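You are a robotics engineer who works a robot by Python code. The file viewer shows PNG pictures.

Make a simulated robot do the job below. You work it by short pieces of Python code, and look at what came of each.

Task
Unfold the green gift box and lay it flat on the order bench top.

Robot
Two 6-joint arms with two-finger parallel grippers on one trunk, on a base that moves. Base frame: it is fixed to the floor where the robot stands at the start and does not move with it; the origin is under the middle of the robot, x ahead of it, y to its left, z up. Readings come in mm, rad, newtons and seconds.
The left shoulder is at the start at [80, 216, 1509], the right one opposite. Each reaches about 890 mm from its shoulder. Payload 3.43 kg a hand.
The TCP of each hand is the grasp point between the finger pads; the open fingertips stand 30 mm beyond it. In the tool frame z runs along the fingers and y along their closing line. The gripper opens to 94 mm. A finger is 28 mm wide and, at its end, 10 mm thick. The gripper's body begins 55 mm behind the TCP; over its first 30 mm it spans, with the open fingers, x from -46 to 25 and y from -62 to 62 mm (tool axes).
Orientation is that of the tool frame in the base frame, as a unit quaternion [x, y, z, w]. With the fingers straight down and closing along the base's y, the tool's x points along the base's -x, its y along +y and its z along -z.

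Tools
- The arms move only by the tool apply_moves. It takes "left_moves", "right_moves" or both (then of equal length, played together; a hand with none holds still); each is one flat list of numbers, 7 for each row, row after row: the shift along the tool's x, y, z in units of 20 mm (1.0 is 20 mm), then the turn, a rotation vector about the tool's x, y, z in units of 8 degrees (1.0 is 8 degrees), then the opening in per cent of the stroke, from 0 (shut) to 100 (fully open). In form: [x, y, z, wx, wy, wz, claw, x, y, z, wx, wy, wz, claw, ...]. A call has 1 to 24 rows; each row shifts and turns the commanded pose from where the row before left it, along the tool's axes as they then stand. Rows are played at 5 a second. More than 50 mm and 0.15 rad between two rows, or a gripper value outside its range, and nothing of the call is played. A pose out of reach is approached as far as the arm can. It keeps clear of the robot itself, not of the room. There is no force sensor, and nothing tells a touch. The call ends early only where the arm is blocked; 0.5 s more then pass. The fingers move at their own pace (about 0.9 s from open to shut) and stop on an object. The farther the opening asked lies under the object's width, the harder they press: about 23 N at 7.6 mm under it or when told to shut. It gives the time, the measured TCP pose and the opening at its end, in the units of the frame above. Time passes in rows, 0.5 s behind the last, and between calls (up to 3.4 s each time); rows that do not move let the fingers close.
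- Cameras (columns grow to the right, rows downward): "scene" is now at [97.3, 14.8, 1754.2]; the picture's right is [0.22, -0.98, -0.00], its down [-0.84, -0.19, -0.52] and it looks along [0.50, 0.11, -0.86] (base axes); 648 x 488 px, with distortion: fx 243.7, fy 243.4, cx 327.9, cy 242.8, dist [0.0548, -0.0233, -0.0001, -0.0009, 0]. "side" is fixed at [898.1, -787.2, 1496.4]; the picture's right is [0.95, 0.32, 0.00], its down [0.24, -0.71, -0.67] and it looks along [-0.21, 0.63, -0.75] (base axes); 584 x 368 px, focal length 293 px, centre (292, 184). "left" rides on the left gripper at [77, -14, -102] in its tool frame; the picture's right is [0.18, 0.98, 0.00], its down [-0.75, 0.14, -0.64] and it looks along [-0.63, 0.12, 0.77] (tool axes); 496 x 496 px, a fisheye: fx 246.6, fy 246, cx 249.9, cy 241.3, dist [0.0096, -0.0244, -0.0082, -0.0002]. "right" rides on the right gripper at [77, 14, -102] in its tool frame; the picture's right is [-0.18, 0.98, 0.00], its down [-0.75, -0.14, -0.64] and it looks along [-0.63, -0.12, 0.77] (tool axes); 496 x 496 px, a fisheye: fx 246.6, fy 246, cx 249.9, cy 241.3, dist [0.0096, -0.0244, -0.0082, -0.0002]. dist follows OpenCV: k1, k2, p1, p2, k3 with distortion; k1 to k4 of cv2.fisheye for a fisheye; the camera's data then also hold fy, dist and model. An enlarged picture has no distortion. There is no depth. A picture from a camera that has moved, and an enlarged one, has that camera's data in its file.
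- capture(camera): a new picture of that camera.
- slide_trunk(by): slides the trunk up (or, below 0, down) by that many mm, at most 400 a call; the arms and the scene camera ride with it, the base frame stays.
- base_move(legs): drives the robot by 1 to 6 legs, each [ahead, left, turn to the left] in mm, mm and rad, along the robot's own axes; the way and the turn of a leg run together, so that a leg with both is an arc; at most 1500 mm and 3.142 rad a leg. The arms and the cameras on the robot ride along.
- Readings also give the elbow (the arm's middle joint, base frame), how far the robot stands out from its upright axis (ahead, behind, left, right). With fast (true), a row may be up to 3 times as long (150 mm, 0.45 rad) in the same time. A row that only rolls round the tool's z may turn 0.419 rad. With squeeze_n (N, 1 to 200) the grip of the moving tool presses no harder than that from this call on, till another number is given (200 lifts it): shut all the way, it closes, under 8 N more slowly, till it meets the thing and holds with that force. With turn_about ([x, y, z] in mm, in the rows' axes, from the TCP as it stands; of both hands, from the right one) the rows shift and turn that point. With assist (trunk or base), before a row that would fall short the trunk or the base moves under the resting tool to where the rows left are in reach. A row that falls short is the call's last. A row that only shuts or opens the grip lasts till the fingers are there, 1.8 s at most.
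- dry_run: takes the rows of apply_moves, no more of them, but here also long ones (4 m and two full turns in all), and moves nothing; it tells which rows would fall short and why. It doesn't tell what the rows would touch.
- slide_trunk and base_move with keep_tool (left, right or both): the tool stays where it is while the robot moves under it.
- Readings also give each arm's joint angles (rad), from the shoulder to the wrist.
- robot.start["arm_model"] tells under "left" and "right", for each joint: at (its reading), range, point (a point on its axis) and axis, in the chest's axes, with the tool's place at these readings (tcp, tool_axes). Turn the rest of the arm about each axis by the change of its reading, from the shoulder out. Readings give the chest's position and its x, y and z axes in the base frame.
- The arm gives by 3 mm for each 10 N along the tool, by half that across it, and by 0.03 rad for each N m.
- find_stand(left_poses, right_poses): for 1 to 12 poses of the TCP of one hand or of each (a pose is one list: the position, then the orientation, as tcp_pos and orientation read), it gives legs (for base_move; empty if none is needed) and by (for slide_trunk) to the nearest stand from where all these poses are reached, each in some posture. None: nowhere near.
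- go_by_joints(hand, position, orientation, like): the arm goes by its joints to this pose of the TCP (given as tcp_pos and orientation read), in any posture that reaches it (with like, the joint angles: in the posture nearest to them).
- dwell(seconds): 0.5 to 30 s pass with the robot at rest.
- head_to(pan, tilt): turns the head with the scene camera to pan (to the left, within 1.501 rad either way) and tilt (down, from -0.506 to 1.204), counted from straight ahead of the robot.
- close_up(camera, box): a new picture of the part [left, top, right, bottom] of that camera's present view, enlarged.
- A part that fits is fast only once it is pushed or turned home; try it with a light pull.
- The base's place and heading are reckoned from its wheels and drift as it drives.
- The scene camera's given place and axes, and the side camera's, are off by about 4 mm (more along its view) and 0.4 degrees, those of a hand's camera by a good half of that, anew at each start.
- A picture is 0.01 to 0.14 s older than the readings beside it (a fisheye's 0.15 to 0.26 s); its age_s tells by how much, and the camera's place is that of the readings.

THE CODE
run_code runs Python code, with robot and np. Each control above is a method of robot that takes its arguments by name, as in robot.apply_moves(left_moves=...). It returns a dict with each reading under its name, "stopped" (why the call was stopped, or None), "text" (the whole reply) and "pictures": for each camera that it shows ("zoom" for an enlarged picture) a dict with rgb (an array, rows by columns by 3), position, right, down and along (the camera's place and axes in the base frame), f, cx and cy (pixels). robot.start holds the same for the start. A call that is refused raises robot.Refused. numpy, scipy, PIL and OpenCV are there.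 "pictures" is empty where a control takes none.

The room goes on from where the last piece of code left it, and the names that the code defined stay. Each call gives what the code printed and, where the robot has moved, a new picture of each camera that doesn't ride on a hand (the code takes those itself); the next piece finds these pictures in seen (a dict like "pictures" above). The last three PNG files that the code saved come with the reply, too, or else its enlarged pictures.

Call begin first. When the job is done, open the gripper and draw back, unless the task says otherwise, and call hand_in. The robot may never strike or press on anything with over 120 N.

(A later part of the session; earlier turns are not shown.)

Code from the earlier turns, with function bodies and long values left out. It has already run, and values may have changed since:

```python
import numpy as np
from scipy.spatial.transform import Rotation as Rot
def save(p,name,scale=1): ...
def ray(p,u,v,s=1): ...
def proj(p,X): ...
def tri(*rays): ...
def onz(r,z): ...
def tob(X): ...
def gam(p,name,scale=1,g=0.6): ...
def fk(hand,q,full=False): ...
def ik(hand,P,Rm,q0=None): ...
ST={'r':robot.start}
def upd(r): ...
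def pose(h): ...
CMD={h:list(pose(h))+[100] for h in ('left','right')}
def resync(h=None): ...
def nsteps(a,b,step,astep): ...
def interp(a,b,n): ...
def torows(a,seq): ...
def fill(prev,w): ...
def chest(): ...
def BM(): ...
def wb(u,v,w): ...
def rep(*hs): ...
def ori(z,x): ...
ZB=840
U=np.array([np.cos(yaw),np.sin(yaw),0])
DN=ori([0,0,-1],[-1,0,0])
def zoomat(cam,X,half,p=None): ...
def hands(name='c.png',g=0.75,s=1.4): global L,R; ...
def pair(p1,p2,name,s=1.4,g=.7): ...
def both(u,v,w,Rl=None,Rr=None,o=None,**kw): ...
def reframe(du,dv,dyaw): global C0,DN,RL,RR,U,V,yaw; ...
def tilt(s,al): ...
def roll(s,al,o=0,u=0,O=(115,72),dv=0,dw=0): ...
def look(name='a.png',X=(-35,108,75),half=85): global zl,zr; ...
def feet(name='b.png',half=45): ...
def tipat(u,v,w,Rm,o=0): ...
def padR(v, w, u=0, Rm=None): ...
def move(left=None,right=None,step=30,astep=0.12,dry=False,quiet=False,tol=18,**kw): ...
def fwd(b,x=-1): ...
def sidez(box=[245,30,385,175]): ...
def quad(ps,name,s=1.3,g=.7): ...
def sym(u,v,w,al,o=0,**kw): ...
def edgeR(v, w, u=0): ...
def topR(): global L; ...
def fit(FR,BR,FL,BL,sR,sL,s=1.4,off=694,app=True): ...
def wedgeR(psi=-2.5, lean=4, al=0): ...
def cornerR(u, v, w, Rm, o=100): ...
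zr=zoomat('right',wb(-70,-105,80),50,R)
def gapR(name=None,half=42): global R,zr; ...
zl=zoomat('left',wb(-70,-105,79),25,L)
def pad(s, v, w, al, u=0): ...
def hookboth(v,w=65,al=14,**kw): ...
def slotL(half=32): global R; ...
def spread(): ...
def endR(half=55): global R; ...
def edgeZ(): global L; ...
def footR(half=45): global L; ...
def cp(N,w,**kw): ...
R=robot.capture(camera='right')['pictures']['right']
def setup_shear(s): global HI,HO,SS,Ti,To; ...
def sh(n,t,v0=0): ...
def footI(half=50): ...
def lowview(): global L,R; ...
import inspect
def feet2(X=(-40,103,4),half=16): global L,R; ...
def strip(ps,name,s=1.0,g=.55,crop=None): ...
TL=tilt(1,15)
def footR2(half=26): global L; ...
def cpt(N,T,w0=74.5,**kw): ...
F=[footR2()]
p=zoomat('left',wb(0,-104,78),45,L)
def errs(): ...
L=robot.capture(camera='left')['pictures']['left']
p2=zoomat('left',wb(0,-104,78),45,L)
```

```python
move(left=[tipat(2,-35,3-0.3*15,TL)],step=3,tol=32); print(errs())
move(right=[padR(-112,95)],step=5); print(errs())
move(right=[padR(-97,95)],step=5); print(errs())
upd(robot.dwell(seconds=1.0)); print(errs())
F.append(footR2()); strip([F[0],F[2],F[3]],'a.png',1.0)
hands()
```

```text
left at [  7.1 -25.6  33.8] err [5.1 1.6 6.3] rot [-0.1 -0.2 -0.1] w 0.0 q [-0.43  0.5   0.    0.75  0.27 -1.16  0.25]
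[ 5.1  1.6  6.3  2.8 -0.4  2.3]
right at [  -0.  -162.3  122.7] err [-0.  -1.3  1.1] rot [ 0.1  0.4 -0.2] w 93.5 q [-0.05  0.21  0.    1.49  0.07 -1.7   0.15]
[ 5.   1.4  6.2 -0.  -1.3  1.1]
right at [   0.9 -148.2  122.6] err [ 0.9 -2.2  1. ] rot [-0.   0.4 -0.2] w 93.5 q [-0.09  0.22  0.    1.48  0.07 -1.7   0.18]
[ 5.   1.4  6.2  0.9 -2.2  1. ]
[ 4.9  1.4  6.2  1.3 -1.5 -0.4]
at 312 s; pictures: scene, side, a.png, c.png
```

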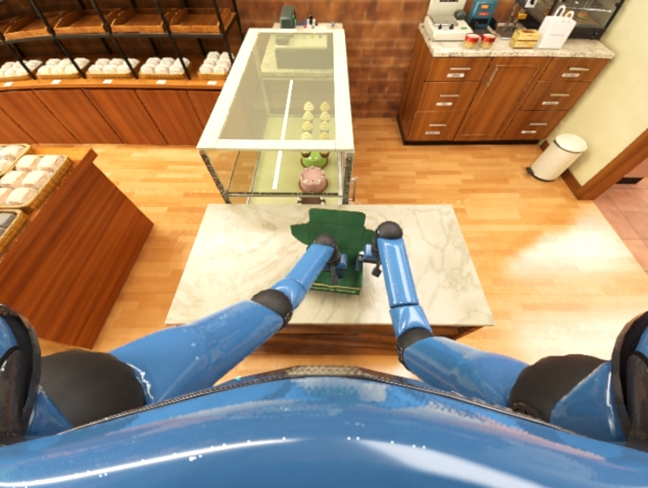

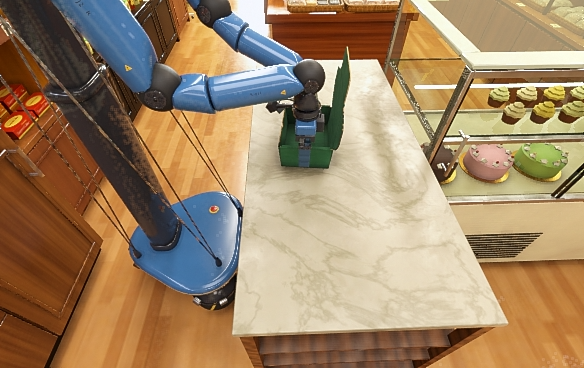

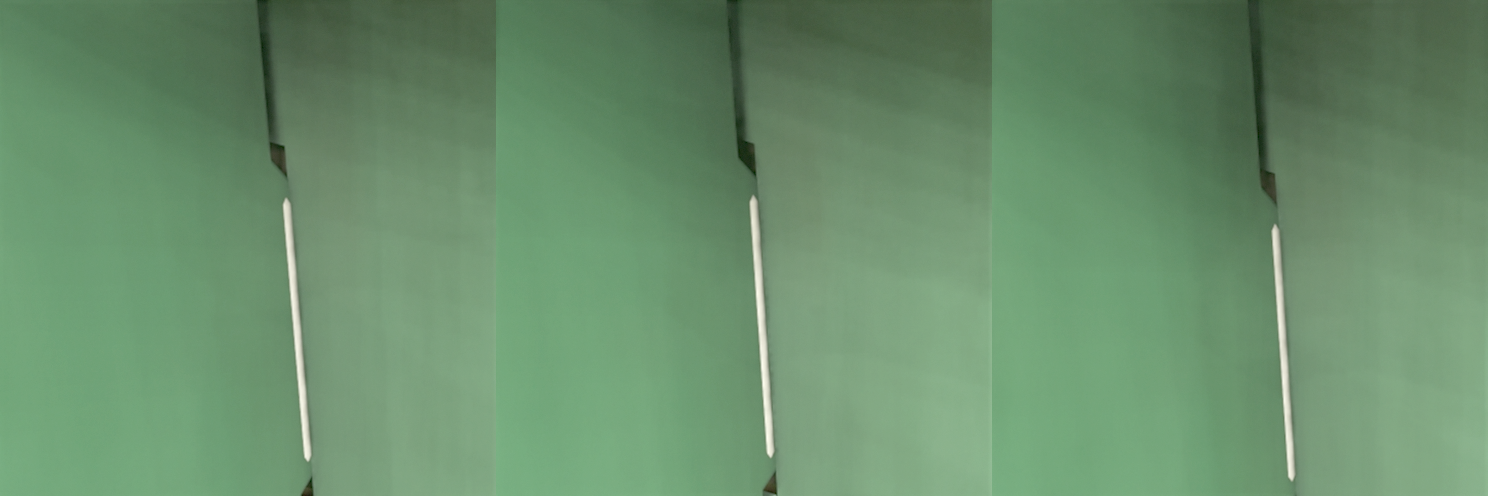

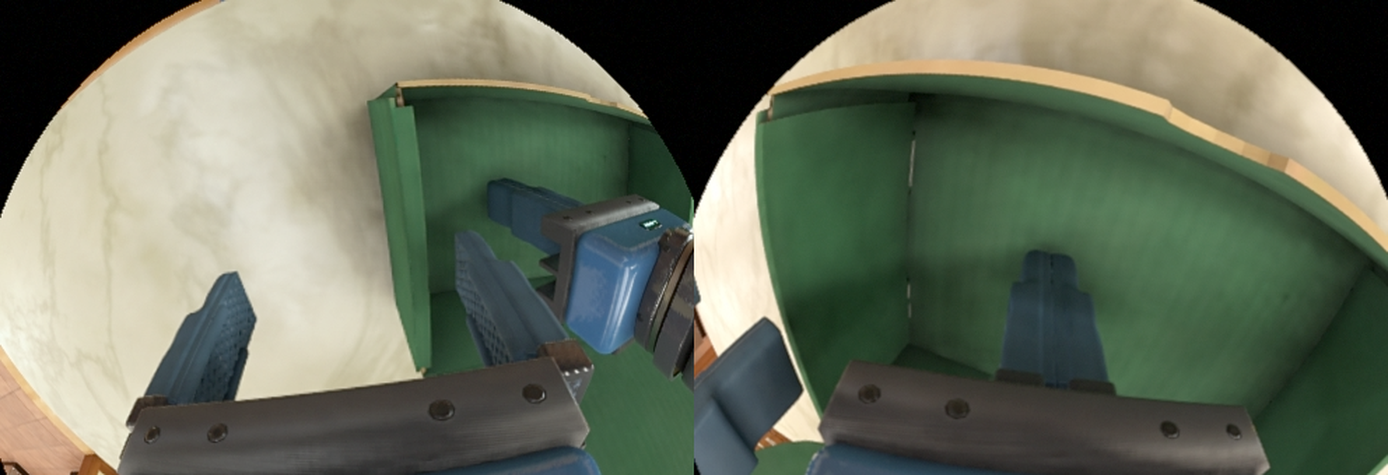

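```python
move(left=[tipat(2,-35,15,TL)],step=4,quiet=True)
def hover():
    move(left=[(wb(-15,115,135),DN,50)],right=[(wb(-15,-115,135),DN,50)])
    look('a.png',X=(-10,100,70),half=95)
move(left=[tipat(-5,20,110,TL)],right=[padR(-97,105)],quiet=True)
hover()
```

```text
left at [-13.  114.8 134.3] err [ 2.  -0.2 -0.7] rot [0.  0.2 0.1] w 46.7 q [-0.26  0.27  0.    1.45 -0.   -1.73  0.18]
right at [ -15.3 -116.8  135.4] err [-0.3 -1.8  0.4] rot [-0.   0.6 -0.3] w 47.2 q [-0.2   0.2   0.    1.54  0.   -1.76  0.29]
at 316 s; pictures: scene, side, c.png, a.png
```

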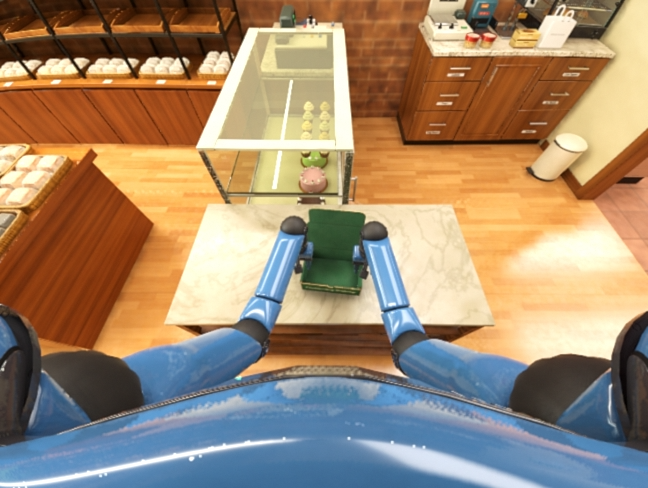

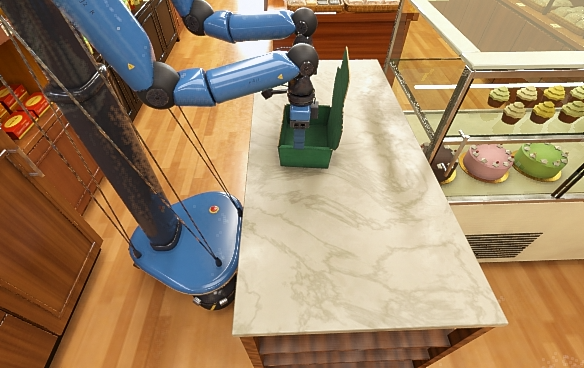

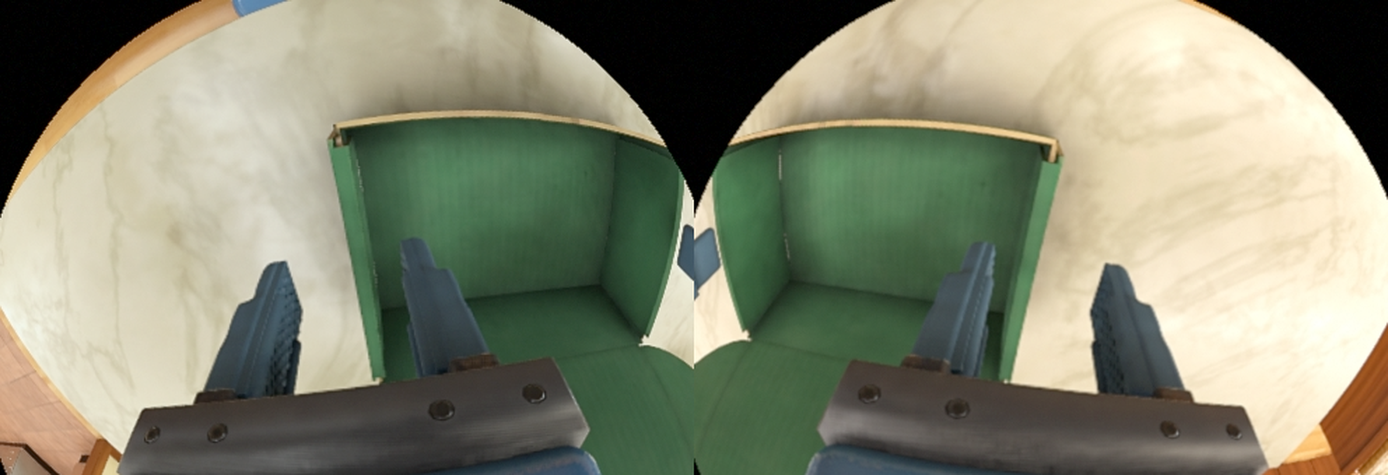

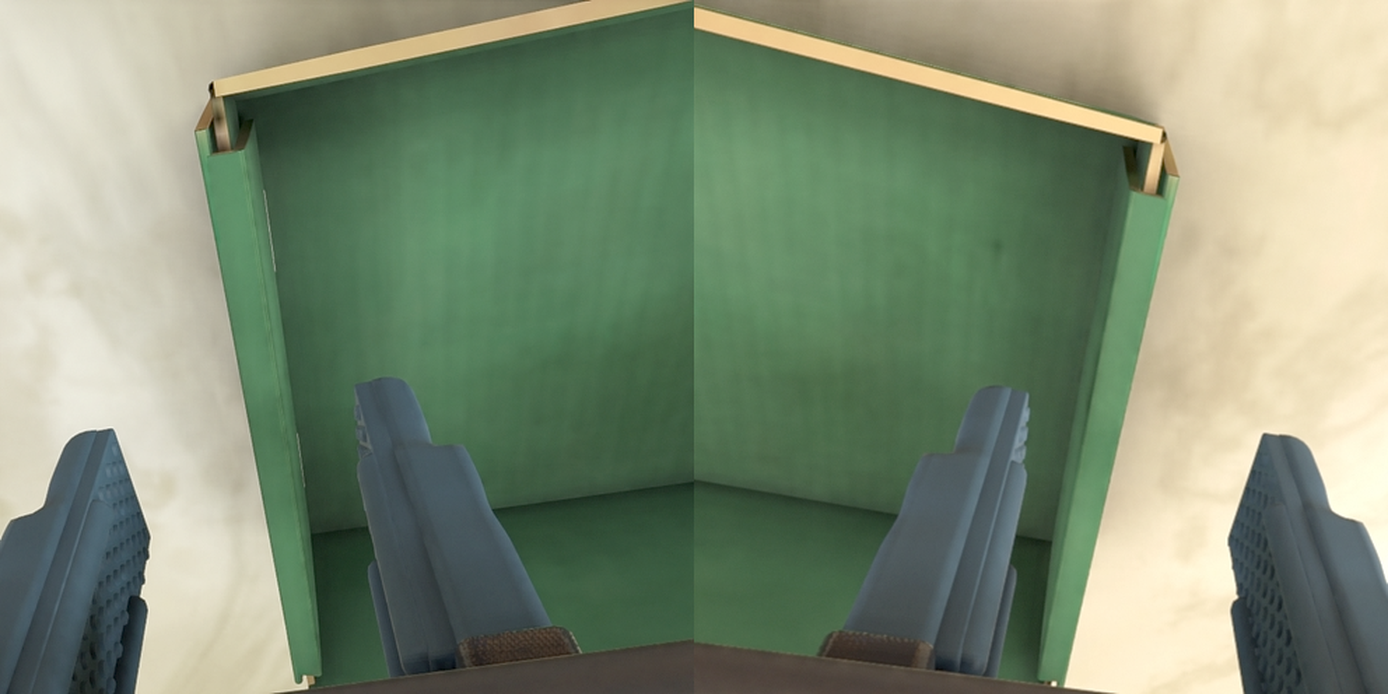

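```python
fit((195,130),(297,683),(1180,176),(1060,694),(238,150),(1130,192),app=False)
# use front corners only
P1=tob(onz(ray(zr,195,130,1.4),ZB+79));P2=tob(onz(ray(zl,1180-694,176,1.4),ZB+79))
dy=np.degrees(np.arctan2(P1[0]-P2[0],P2[1]-P1[1]));c=(P1+P2)/2
reframe(c[0]+74.5*np.cos(np.radians(dy)),c[1]+74.5*np.sin(np.radians(dy)),dy);print(dy,c)
def RF(lean=3,s=-1):
    a=np.radians(lean);return ori([np.sin(a),0,-np.cos(a)],[0,s,0])
def padF(u,v,w,Rm=None):
    Rm=RF() if Rm is None else Rm
    sg=np.sign(Rm[:,1]@U)   # finger on the +u side
    return (wb(u,v,w)-30*Rm[:,2]-sg*47*Rm[:,1],Rm,100)
a,b=np.radians(20),np.radians(35)
RB=ori([np.sin(a),-np.sin(b)*np.cos(a),-np.cos(b)*np.cos(a)],[-1,0,0])
print(move(left=[tipat(20,-10,115,RB),tipat(50,-78,100,RB),tipat(55,-78,62,RB)],right=[padF(-60,-90,110),padF(-65,-85,100),padF(-68,-85,58)],dry=True))
```

```text
FR [ -74.  -115.9   79. ]
BR [  80.1 -119.    79. ]
sR [ -69.3 -108.5   79. ]
FL [-65.5 115.4  79. ]
BL [ 86.2 110.9  79. ]
sL [-61.  106.4  79. ]
front mid [-69.75  -0.25  79.  ] yaw -2.1164895156298855 -1.4236700589334252
-2.1046047118278497 [-69.75  -0.25  79.  ]
left 18 rows; worst 0.0 at 6 [ -5.8  57.4 136.7] [-0.25  0.2   0.    1.51  0.29 -1.47  0.22] qend [-0.4   0.35  0.    1.03  0.56 -0.9   0.15] maxjump 0.1
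right 18 rows; worst 0.0 at 13 [-110.2  -88.3  134.2] [-0.38 -0.04  0.    1.84 -0.03 -1.75 -1.09] qend [-0.39 -0.06  0.    1.7  -0.03 -1.6  -1.06] maxjump 0.11
True
at 316 s; pictures: none, as the robot has not moved
```

```python
a,b=np.radians(22),np.radians(42)
RB=ori([np.sin(a),-np.sin(b)*np.cos(a),-np.cos(b)*np.cos(a)],[-1,0.35,0.35])
def bx(Rm): return (BM().T@Rm).round(2)
print(bx(RB))
def corners(P,Rm):
    return np.array([tob(P+Rm@np.array([x,y,z])) for x,y,z in [(14,8,30),(14,-8,30),(-14,8,30),(-14,-8,30),(-46,62,-55),(-46,-62,-55),(25,62,-55),(25,-62,-55),(77,0,-102)]])
print(corners(*tipat(55,-78,62,RB)[:2]))
move(left=[tipat(10,10,125,RB),tipat(45,-70,105,RB)],right=[padF(-60,-100,115),padF(-65,-85,100)])
move(left=[tipat(55,-78,62,RB)],right=[padF(-68,-85,58)],step=10)
hands()
gam(sidez([255,85,355,175]),'a.png',1.5,.8)
```

```text
[[-0.93  0.03  0.37]
 [-0.22  0.75 -0.62]
 [-0.3  -0.66 -0.69]]
[[ 42.3 -75.1  52.5]
 [ 41.8 -87.2  63.1]
 [ 68.2 -68.8  60.9]
 [ 67.7 -80.9  71.5]
 [ 67.8  31.7  93.6]
 [ 63.8 -61.5 175.3]
 [  2.   15.7  72.2]
 [ -2.  -77.5 153.9]
 [-65.8 -13.4 129.7]]
left at [ 35.6 -49.7 125.2] err [ 1.9  1.7 -0.5] rot [0.1 0.5 0.2] w 0.1 q [-0.36  0.26  0.    1.24  0.66 -0.98  0.13]
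right at [-113.   -85.1  128.4] err [ 0.5 -0.1  0.9] rot [ 0.2  0.4 -0.2] w 93.3 q [-0.38 -0.04  0.    1.83 -0.02 -1.74 -1.07]
left at [ 44.6 -58.   81.6] err [ 0.8  1.3 -1.1] rot [0.1 0.5 0.2] w 0.1 q [-0.37  0.34  0.    0.98  0.75 -0.84 -0.01]
right at [-114.3  -87.8   87. ] err [ 2.3 -2.8  1.5] rot [ 0.1  0.3 -0.3] w 93.3 q [-0.38 -0.06  0.    1.7  -0.02 -1.61 -1.07]
at 321 s; pictures: scene, side, c.png, a.png
```

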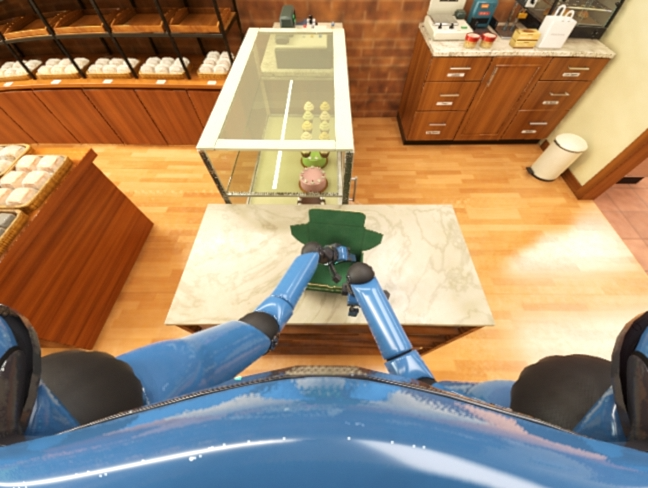

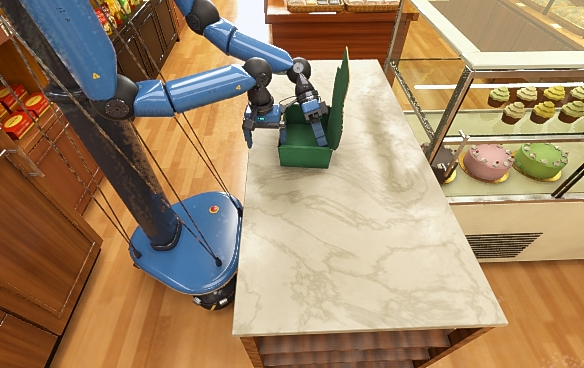

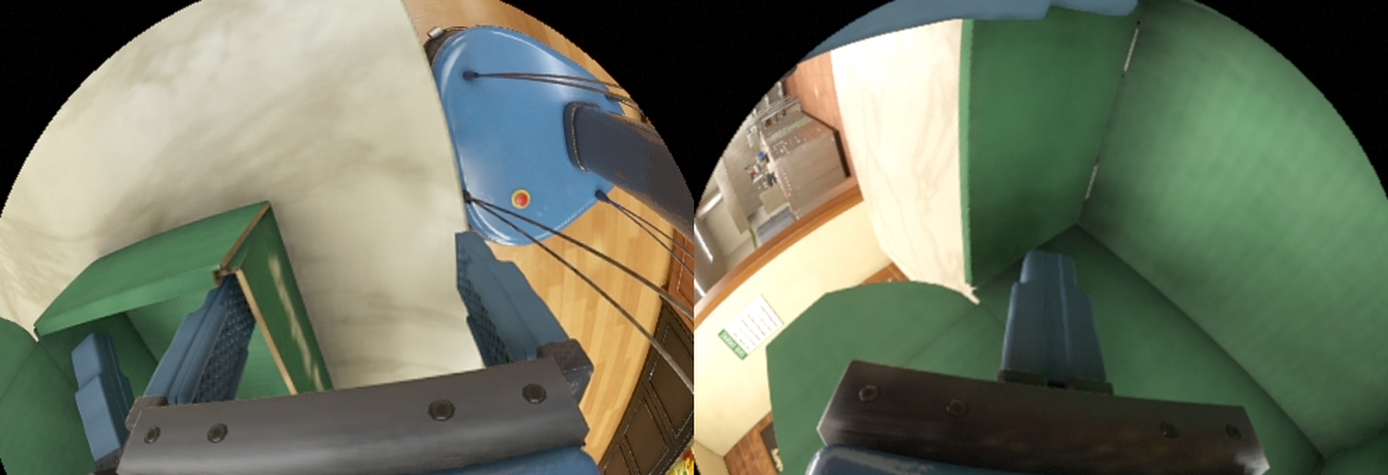

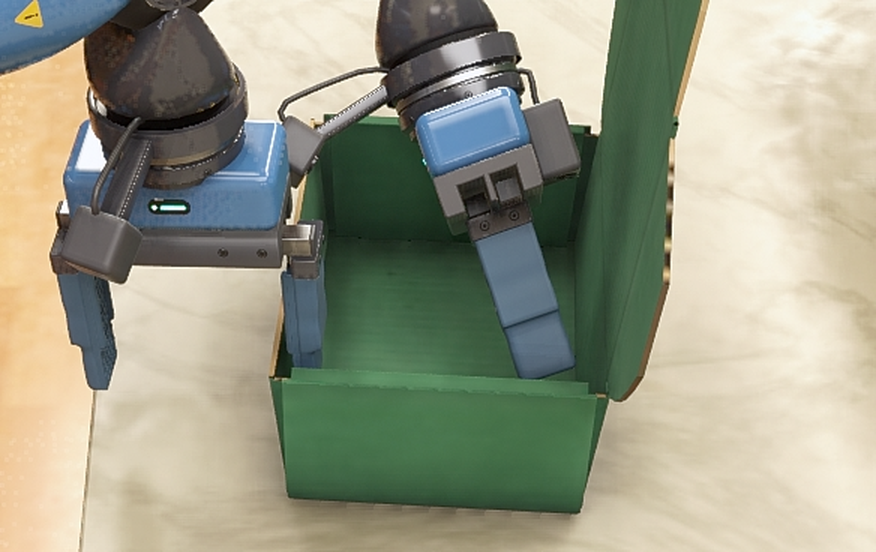

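```python
def trim(*hs,k=0.75):
    for h in hs: CMD[h][0]=CMD[h][0]+k*(pose(h)[0]-CMD[h][0])
trim('left','right')
def spread(d,vR=-85,wR=58,step=1.5,**kw):
    move(left=[tipat(67+d,-78,62,RB)],right=[padF(-78.5-d,vR,wR)],step=step,tol=35,**kw)
def look2():
    global L,R
    L=robot.capture(camera='left')['pictures']['left'];R=robot.capture(camera='right')['pictures']['right']
    return zoomat('left',wb(40,-103,4),22,L),zoomat('right',wb(-75,-108,76),22,R)
spread(-2,step=4);G=[look2()]
spread(5);G.append(look2())
spread(11);G.append(look2())
strip([g[0] for g in G],'a.png');strip([g[1] for g in G],'b.png',g=.7)
```

```text
left at [ 54.  -58.9  83.2] err [0.2 0.5 0.5] rot [0.2 0.6 0. ] w 0.1 q [-0.36  0.37  0.    0.93  0.76 -0.83 -0.02]
right at [-125.   -83.6   86.2] err [-0.   1.4  0.7] rot [ 0.2  0.4 -0.3] w 93.6 q [-0.4  -0.08  0.    1.72 -0.02 -1.6  -1.05]
left at [ 55.3 -61.4  80.9] err [-5.5 -2.  -1.8] rot [ 0.1  1.2 -0.5] w 0.1 q [-0.36  0.39  0.    0.9   0.77 -0.84 -0.04]
right at [-127.4  -83.1   86.2] err [4.6 1.9 0.7] rot [ 0.2 -0.6 -0.5] w 94.2 q [-0.41 -0.09  0.    1.74 -0.03 -1.59 -1.03]
left at [ 56.5 -60.6  79.4] err [-10.2  -1.2  -3.3] rot [ 0.   2.2 -0.9] w 0.1 q [-0.36  0.4   0.    0.87  0.78 -0.85 -0.05]
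right at [-128.1  -83.1   89.2] err [9.9 1.9 3.7] rot [ 0.1 -1.2 -0.7] w 94.2 q [-0.42 -0.09  0.    1.75 -0.04 -1.59 -1.03]
at 325 s; pictures: scene, side, a.png, b.png
```

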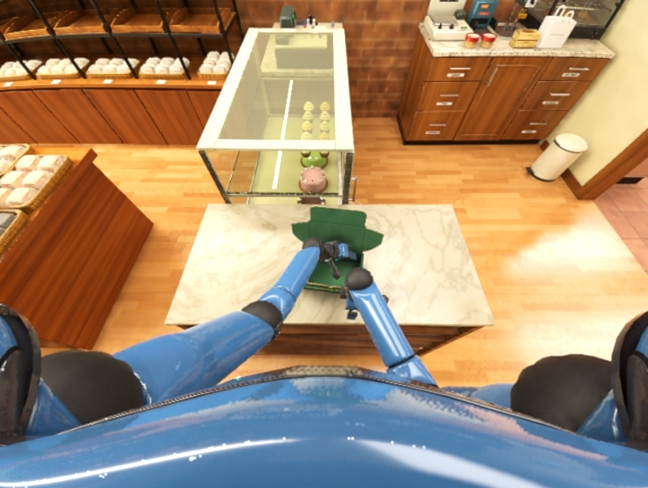

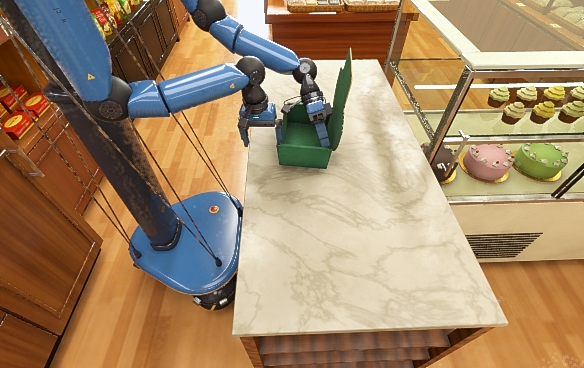

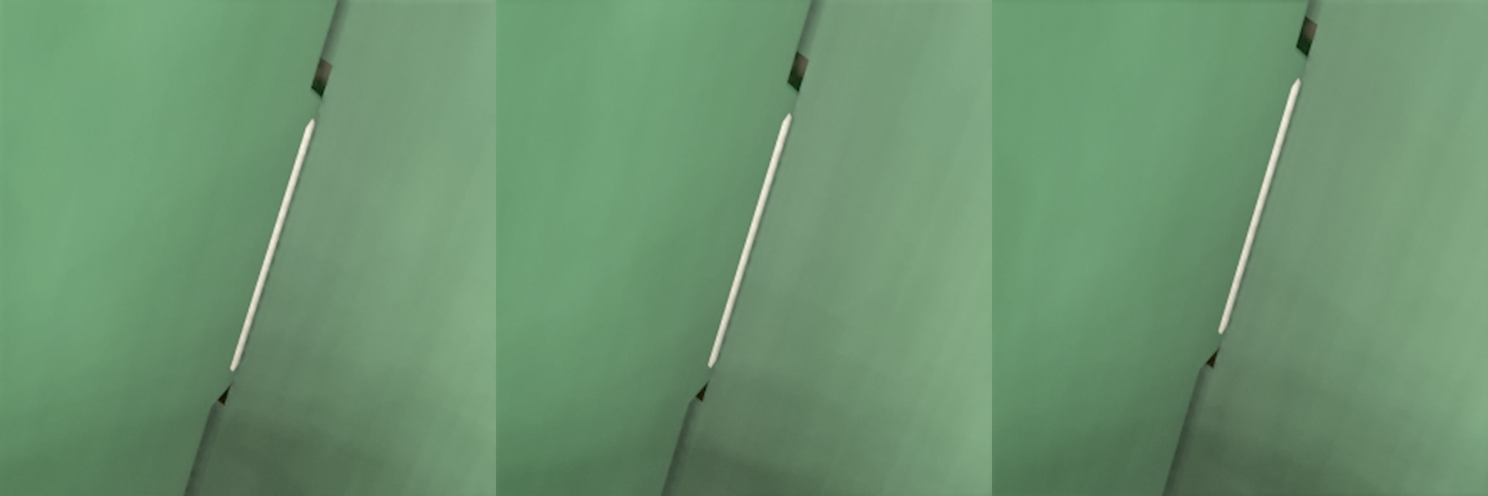

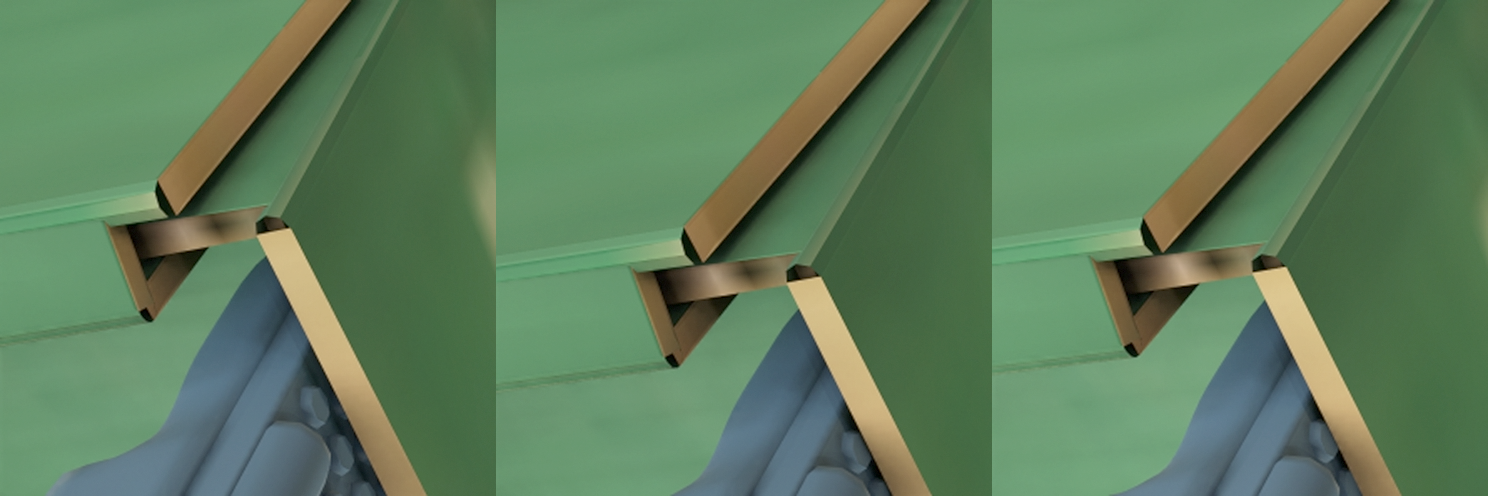

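```python
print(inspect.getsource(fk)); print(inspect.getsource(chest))
def flex(h):
    c,Rc=chest();q=np.array(ST['r'][h+'_joint angles']);out=fk(h,q)
    P=c+Rc@out[0];Rm=Rc@out[1];Pm,Rmm=pose(h)
    return (BM().T@(Pm-P)).round(1),np.degrees(BM().T@Rot.from_matrix(Rmm@Rm.T).as_rotvec()).round(2)
for h in ('left','right'): print(h,flex(h))
print(errs())
spread(0);
for h in ('left','right'): print(h,flex(h))
print(ST['r']['text'])
```

```text
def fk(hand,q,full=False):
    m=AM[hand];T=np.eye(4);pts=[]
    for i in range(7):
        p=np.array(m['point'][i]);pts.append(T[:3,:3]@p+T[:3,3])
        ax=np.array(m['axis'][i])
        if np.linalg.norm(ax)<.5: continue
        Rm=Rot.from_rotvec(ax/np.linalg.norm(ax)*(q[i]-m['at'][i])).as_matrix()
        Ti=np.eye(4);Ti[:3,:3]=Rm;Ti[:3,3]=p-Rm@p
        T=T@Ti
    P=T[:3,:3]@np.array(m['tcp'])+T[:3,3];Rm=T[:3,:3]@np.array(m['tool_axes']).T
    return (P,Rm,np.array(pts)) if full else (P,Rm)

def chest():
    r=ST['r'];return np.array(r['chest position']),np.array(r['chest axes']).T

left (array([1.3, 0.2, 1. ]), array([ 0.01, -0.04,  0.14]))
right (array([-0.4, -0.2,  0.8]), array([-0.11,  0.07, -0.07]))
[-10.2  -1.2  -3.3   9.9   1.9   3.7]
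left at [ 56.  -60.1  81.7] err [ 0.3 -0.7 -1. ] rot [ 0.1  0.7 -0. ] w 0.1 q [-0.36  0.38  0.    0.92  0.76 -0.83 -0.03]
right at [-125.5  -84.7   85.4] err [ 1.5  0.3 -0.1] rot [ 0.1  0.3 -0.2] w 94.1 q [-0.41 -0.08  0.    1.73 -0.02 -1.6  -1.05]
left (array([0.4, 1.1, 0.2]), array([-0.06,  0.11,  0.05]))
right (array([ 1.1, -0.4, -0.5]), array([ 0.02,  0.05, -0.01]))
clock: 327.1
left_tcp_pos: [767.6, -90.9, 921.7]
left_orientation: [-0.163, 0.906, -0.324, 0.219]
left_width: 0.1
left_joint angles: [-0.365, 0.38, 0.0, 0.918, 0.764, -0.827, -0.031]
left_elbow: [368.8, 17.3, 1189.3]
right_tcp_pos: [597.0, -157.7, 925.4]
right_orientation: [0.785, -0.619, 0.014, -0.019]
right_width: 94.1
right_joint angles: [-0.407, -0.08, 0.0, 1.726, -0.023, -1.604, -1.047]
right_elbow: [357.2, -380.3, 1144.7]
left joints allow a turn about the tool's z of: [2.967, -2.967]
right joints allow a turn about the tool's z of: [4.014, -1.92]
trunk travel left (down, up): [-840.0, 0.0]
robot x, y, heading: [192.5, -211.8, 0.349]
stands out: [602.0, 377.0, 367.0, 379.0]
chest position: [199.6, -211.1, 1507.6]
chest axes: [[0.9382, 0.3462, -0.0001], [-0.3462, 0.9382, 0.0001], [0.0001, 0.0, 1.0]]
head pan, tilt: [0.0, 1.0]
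at 327 s; pictures: scene, side
```

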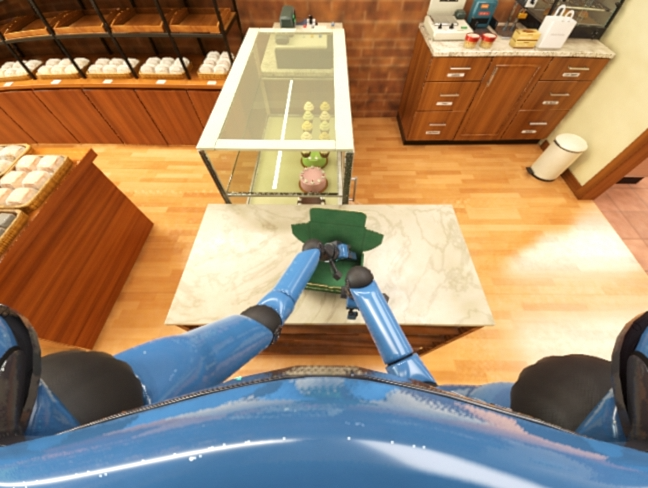

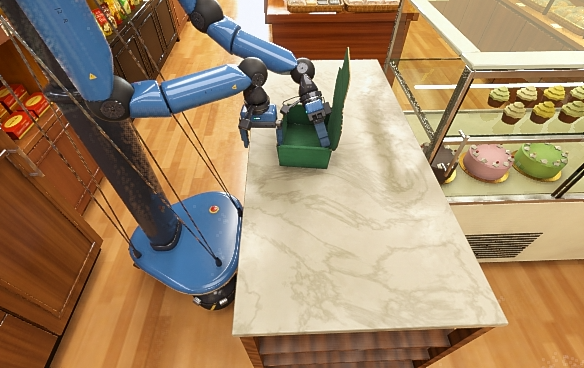

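```python
spread(11,wR=60,step=3,quiet=True);G=[look2()]
spread(17,wR=61);G.append(look2())
spread(22,wR=61);G.append(look2())
strip([g[0] for g in G],'a.png');strip([g[1] for g in G],'b.png',g=.7)
hands()
```

```text
left at [ 55.7 -60.7  79.1] err [-17.1  -1.3  -3.6] rot [-0.1  2.9 -1.7] w 0.1 q [-0.36  0.42  0.    0.86  0.78 -0.86 -0.06]
right at [-129.1  -82.1   92.4] err [14.9  2.9  3.9] rot [ 0.2 -1.5 -1. ] w 94.2 q [-0.42 -0.1   0.    1.76 -0.04 -1.59 -1.02]
STOPPED: stopped in row 4 (right hand): the arm was blocked; the commanded pose is now the measured one
clock: 331.1
left_tcp_pos: [768.3, -90.6, 916.8]
left_orientation: [-0.152, 0.912, -0.332, 0.186]
left_width: 0.1
left_joint angles: [-0.349, 0.438, 0.0, 0.82, 0.796, -0.883, -0.077]
left_elbow: [388.6, 19.4, 1196.0]
right_tcp_pos: [592.6, -156.1, 932.7]
right_orientation: [0.779, -0.626, 0.026, -0.035]
right_width: 93.6
right_joint angles: [-0.429, -0.103, 0.0, 1.766, -0.044, -1.587, -1.007]
right_elbow: [348.0, -382.7, 1140.5]
left joints allow a turn about the tool's z of: [2.793, -2.967]
right joints allow a turn about the tool's z of: [4.014, -1.92]
trunk travel left (down, up): [-840.0, 0.0]
robot x, y, heading: [192.5, -211.8, 0.348]
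stands out: [608.0, 377.0, 367.0, 379.0]
chest position: [199.9, -210.7, 1507.6]
chest axes: [[0.9383, 0.3458, -0.0005], [-0.3458, 0.9383, -0.0001], [0.0004, 0.0003, 1.0]]
head pan, tilt: [0.0, 1.0]
stopped in row 4 (right hand): the arm was blocked; the commanded pose is now the measured one
left at [ 56.8 -60.   76.8] err [-21.   -0.6  -5.9] rot [-0.1  3.8 -2.7] w 0.1 q [-0.35  0.44  0.    0.82  0.8  -0.88 -0.08]
right at [-129.4  -82.1   92.7] err [19.6  2.9  4.2] rot [ 0.2 -2.  -1.2] w 93.6 q [-0.43 -0.1   0.    1.77 -0.04 -1.59 -1.01]
Traceback (most recent call last):
  File "code84", line 4, in <module>
    spread(22,wR=61);G.append(look2())
    ~~~~~~^^^^^^^^^^
  File "code82", line 6, in spread
    move(left=[tipat(67+d,-78,62,RB)],right=[padF(-78.5-d,vR,wR)],step=step,tol=35,**kw)
    ~~~~^^^^^^^^^^^^^^^^^^^^^^^^^^^^^^^^^^^^^^^^^^^^^^^^^^^^^^^^^^^^^^^^^^^^^^^^^^^^^^^^
  File "code31", line 31, in move
    print(r['text']);rep(*ws);raise RuntimeError('move fell short')
                              ^^^^^^^^^^^^^^^^^^^^^^^^^^^^^^^^^^^^^
RuntimeError: move fell short
at 331 s; pictures: scene, side, 726_zoom.png, 730_zoom.png, 731_zoom.png
```

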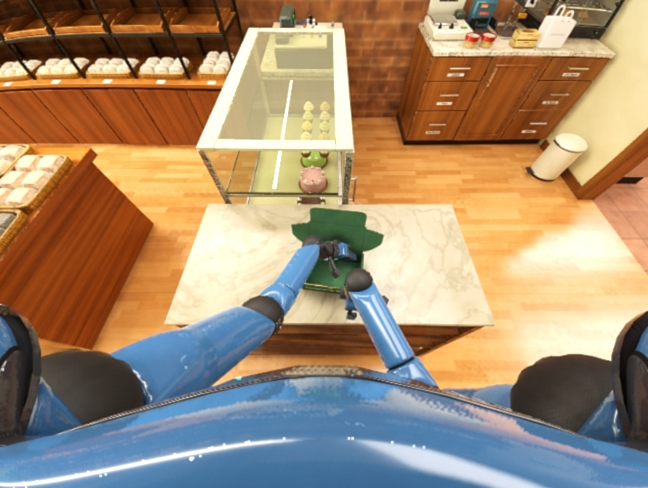

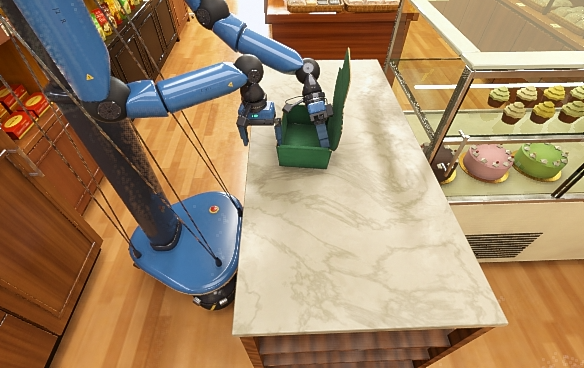

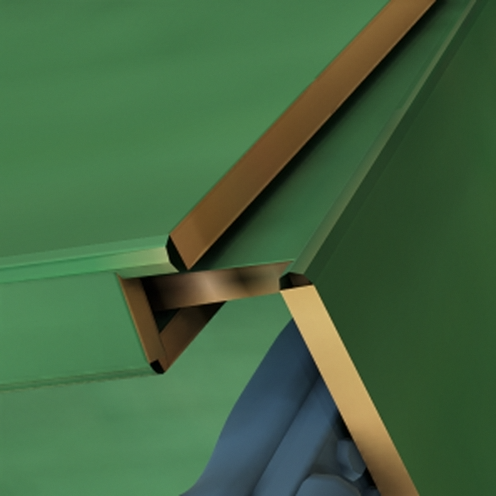

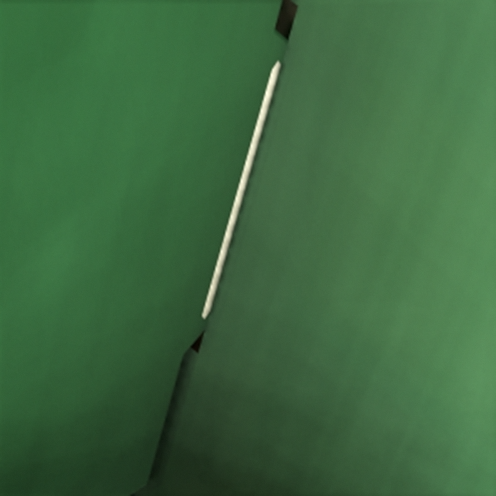

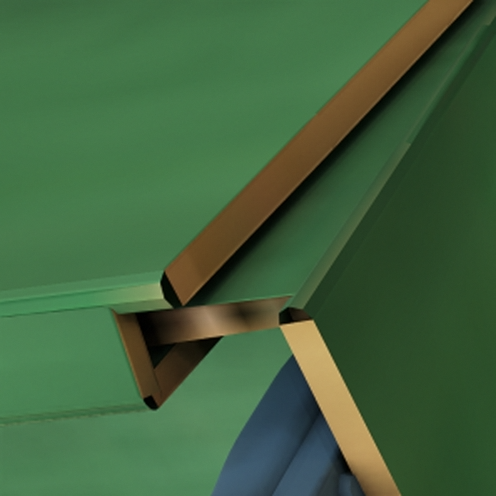

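```python
upd(robot.dwell(seconds=0.5)); resync(); rep()
G.append(look2())
def rel(h,d): 
    P,Rm,o=CMD[h];return (P+BM()@np.array(d,float),Rm,o)
move(left=[rel('left',(-14,0,2))],right=[rel('right',(12,0,-2))],step=3,tol=35)
G.append(look2())
strip([g[0] for g in G[-3:]],'a.png');strip([g[1] for g in G[-3:]],'b.png',g=.7)
```

```text
left at [ 54.9 -59.7  76.9] err [0. 0. 0.] rot [0. 0. 0.] w 0.1 q [-0.35  0.43  0.    0.83  0.79 -0.87 -0.07]
right at [-129.4  -82.1   92.6] err [0. 0. 0.] rot [0. 0. 0.] w 93.8 q [-0.43 -0.1   0.    1.76 -0.04 -1.59 -1.01]
left at [ 43.1 -61.4  78.9] err [ 2.2 -1.7  0. ] rot [ 0.1 -0.1  0.2] w 0.1 q [-0.36  0.38  0.    0.92  0.77 -0.9  -0.03]
right at [-115.8  -82.6   90.1] err [ 1.7 -0.5 -0.5] rot [ 0.   0.  -0.1] w 93.6 q [-0.41 -0.07  0.    1.73 -0.04 -1.58 -1.03]
at 333 s; pictures: scene, side, a.png, b.png
```

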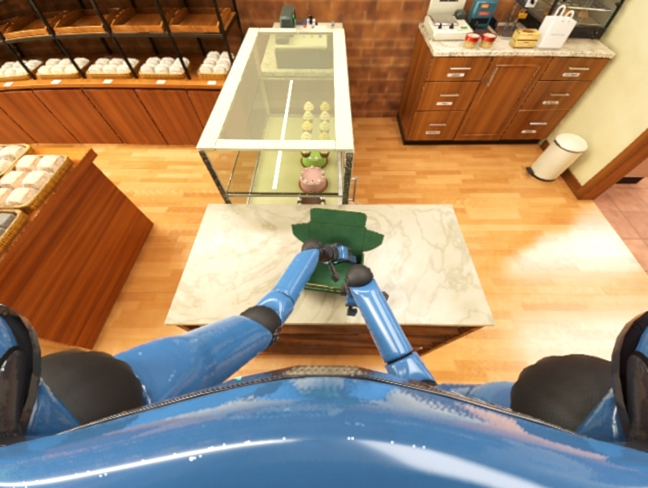

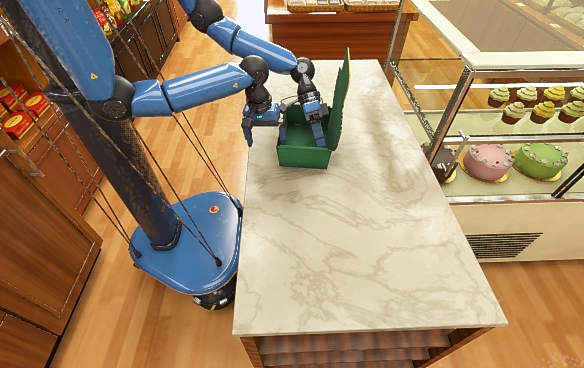

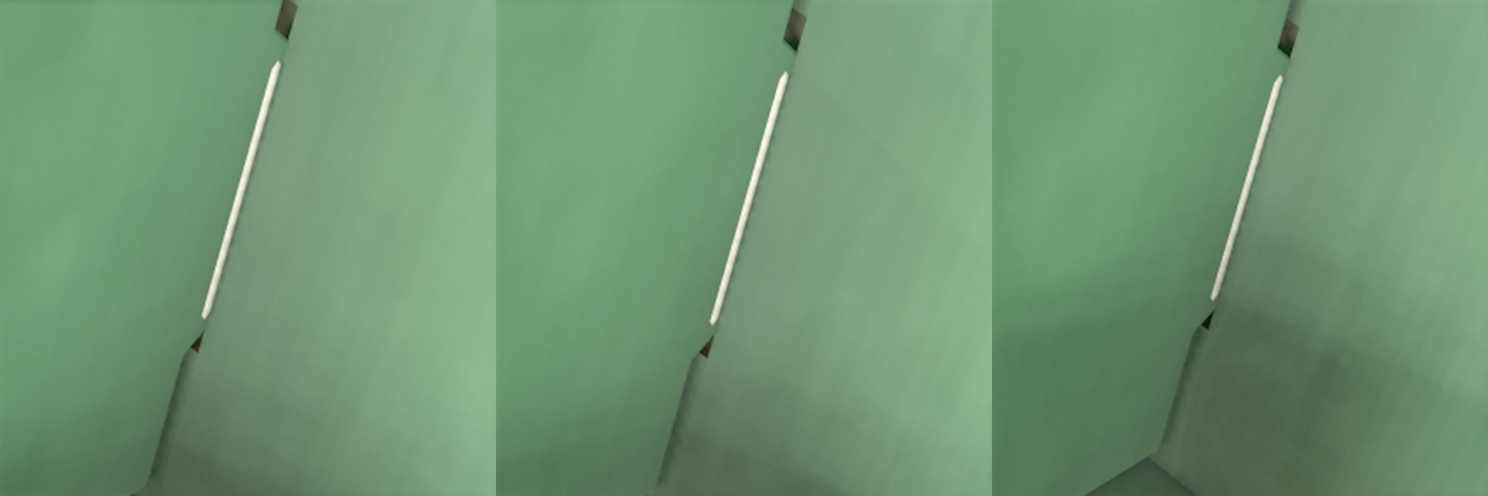

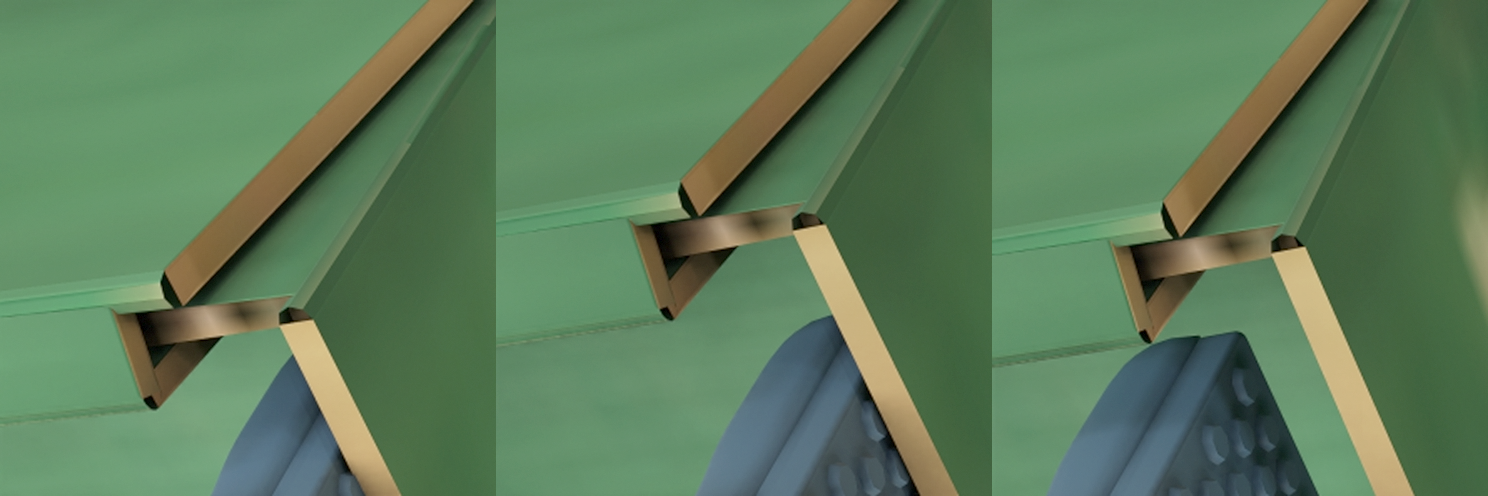

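```python
move(left=[rel('left',(-10,10,50))],right=[rel('right',(0,-5,50))],step=15,quiet=True)
move(left=[tipat(10,30,125,RB)],right=[padF(-60,-115,115)],quiet=True)
hover()
```

```text
left at [-13.5 114.7 133.3] err [ 1.5 -0.3 -1.7] rot [-0.1 -0.2  0.1] w 46.6 q [-0.26  0.29  0.    1.42  0.   -1.71  0.15]
right at [ -14.9 -114.9  135.1] err [0.1 0.1 0.1] rot [ 0.1 -0.1 -0.2] w 46.5 q [-0.2   0.2   0.    1.55  0.   -1.74  0.32]
at 339 s; pictures: scene, side, c.png, a.png
```

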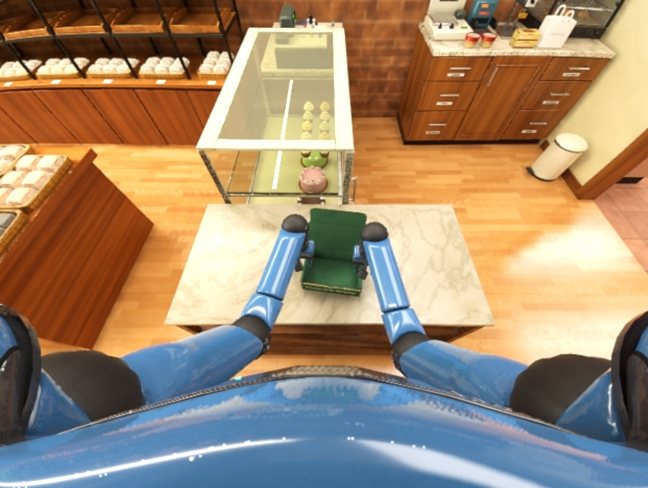

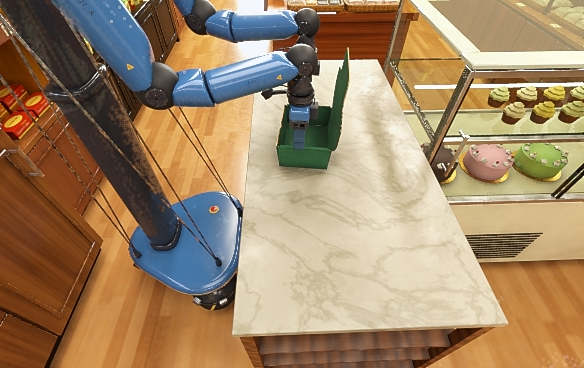

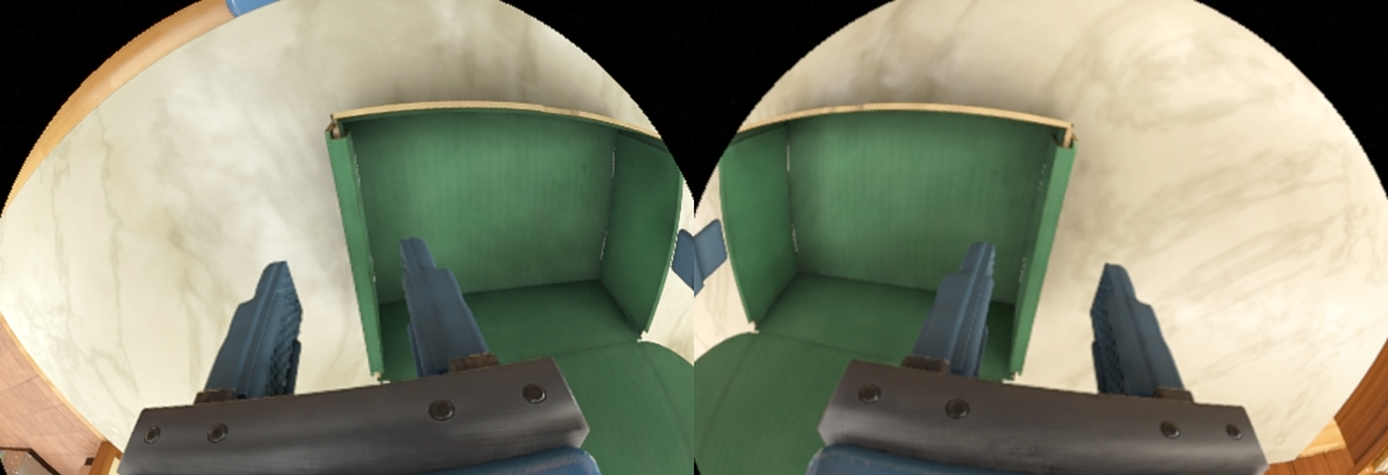

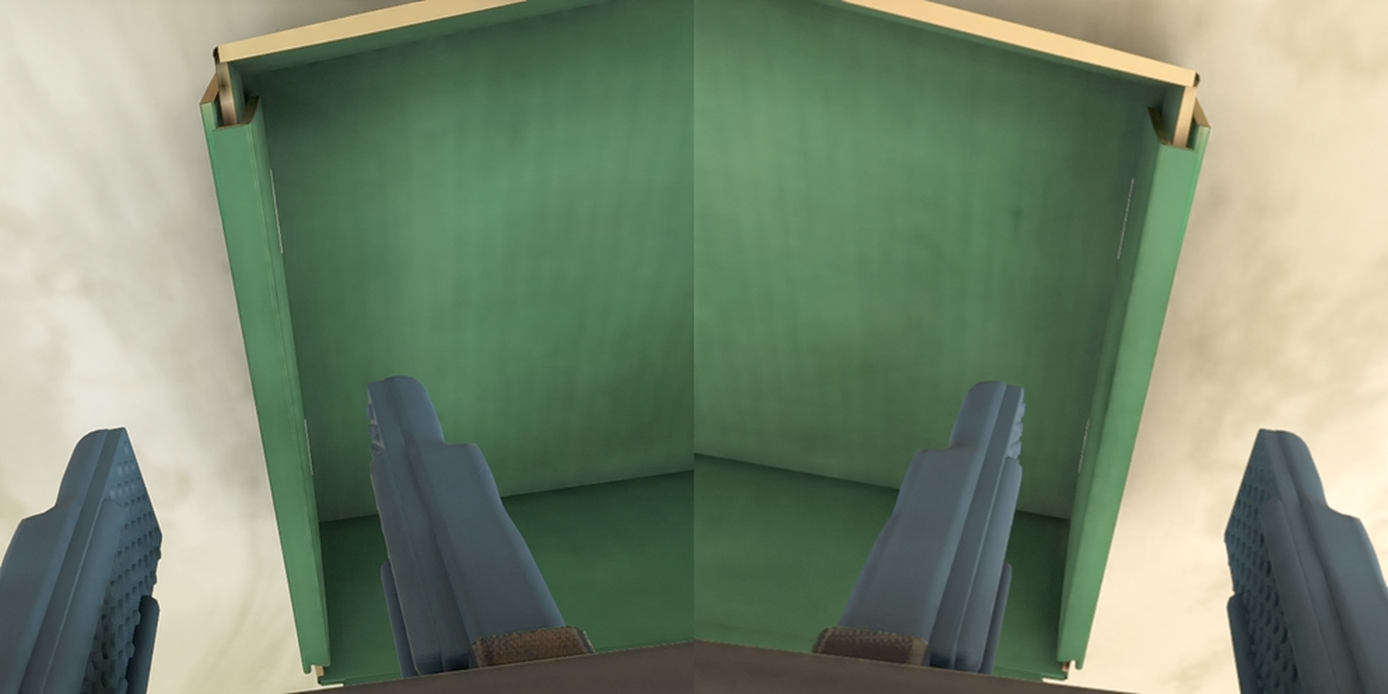

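```python
def fit2(FR,FL,app=True):
    P1=tob(onz(ray(zr,*FR,1.4),ZB+79));P2=tob(onz(ray(zl,FL[0]-694,FL[1],1.4),ZB+79))
    dy=np.degrees(np.arctan2(P1[0]-P2[0],P2[1]-P1[1]));c=(P1+P2)/2
    print(P1,P2,dy)
    if app: reframe(c[0]+74.5*np.cos(np.radians(dy)),c[1]+74.5*np.sin(np.radians(dy)),dy)
fit((201,104),(303,672),(1211,126),(1083,668),(250,122),(1160,143),app=False)
fit2((201,104),(1211,126))
lowview()
```

```text
FR [ -77.5 -114.4   79. ]
BR [  74.6 -118.    79. ]
sR [ -73.1 -106.1   79. ]
FL [-75.  119.2  79. ]
BL [ 74.1 116.9  79. ]
sL [-70.5 110.5  79. ]
front mid [-76.25   2.4   79.  ] yaw -0.6227556872063182 -1.122184172915954
[ -77.5 -114.4   79. ] [-75.  119.2  79. ] -0.6131591633729019
left at [ -5.5 140.4 121. ] err [-0.5 -0.8 -0.2] rot [ 0.1 -0.2  0.3] w 0.0 q [ 0.11  0.38  0.    1.06  0.76 -1.64 -0.26]
right at [  -5.2 -140.7  120.5] err [-0.2  0.6 -0.7] rot [-0.2 -0.4 -0.1] w 0.0 q [ 0.21  0.17  0.    1.36  0.78 -1.59 -0.09]
at 341 s; pictures: scene, side, a.png
```

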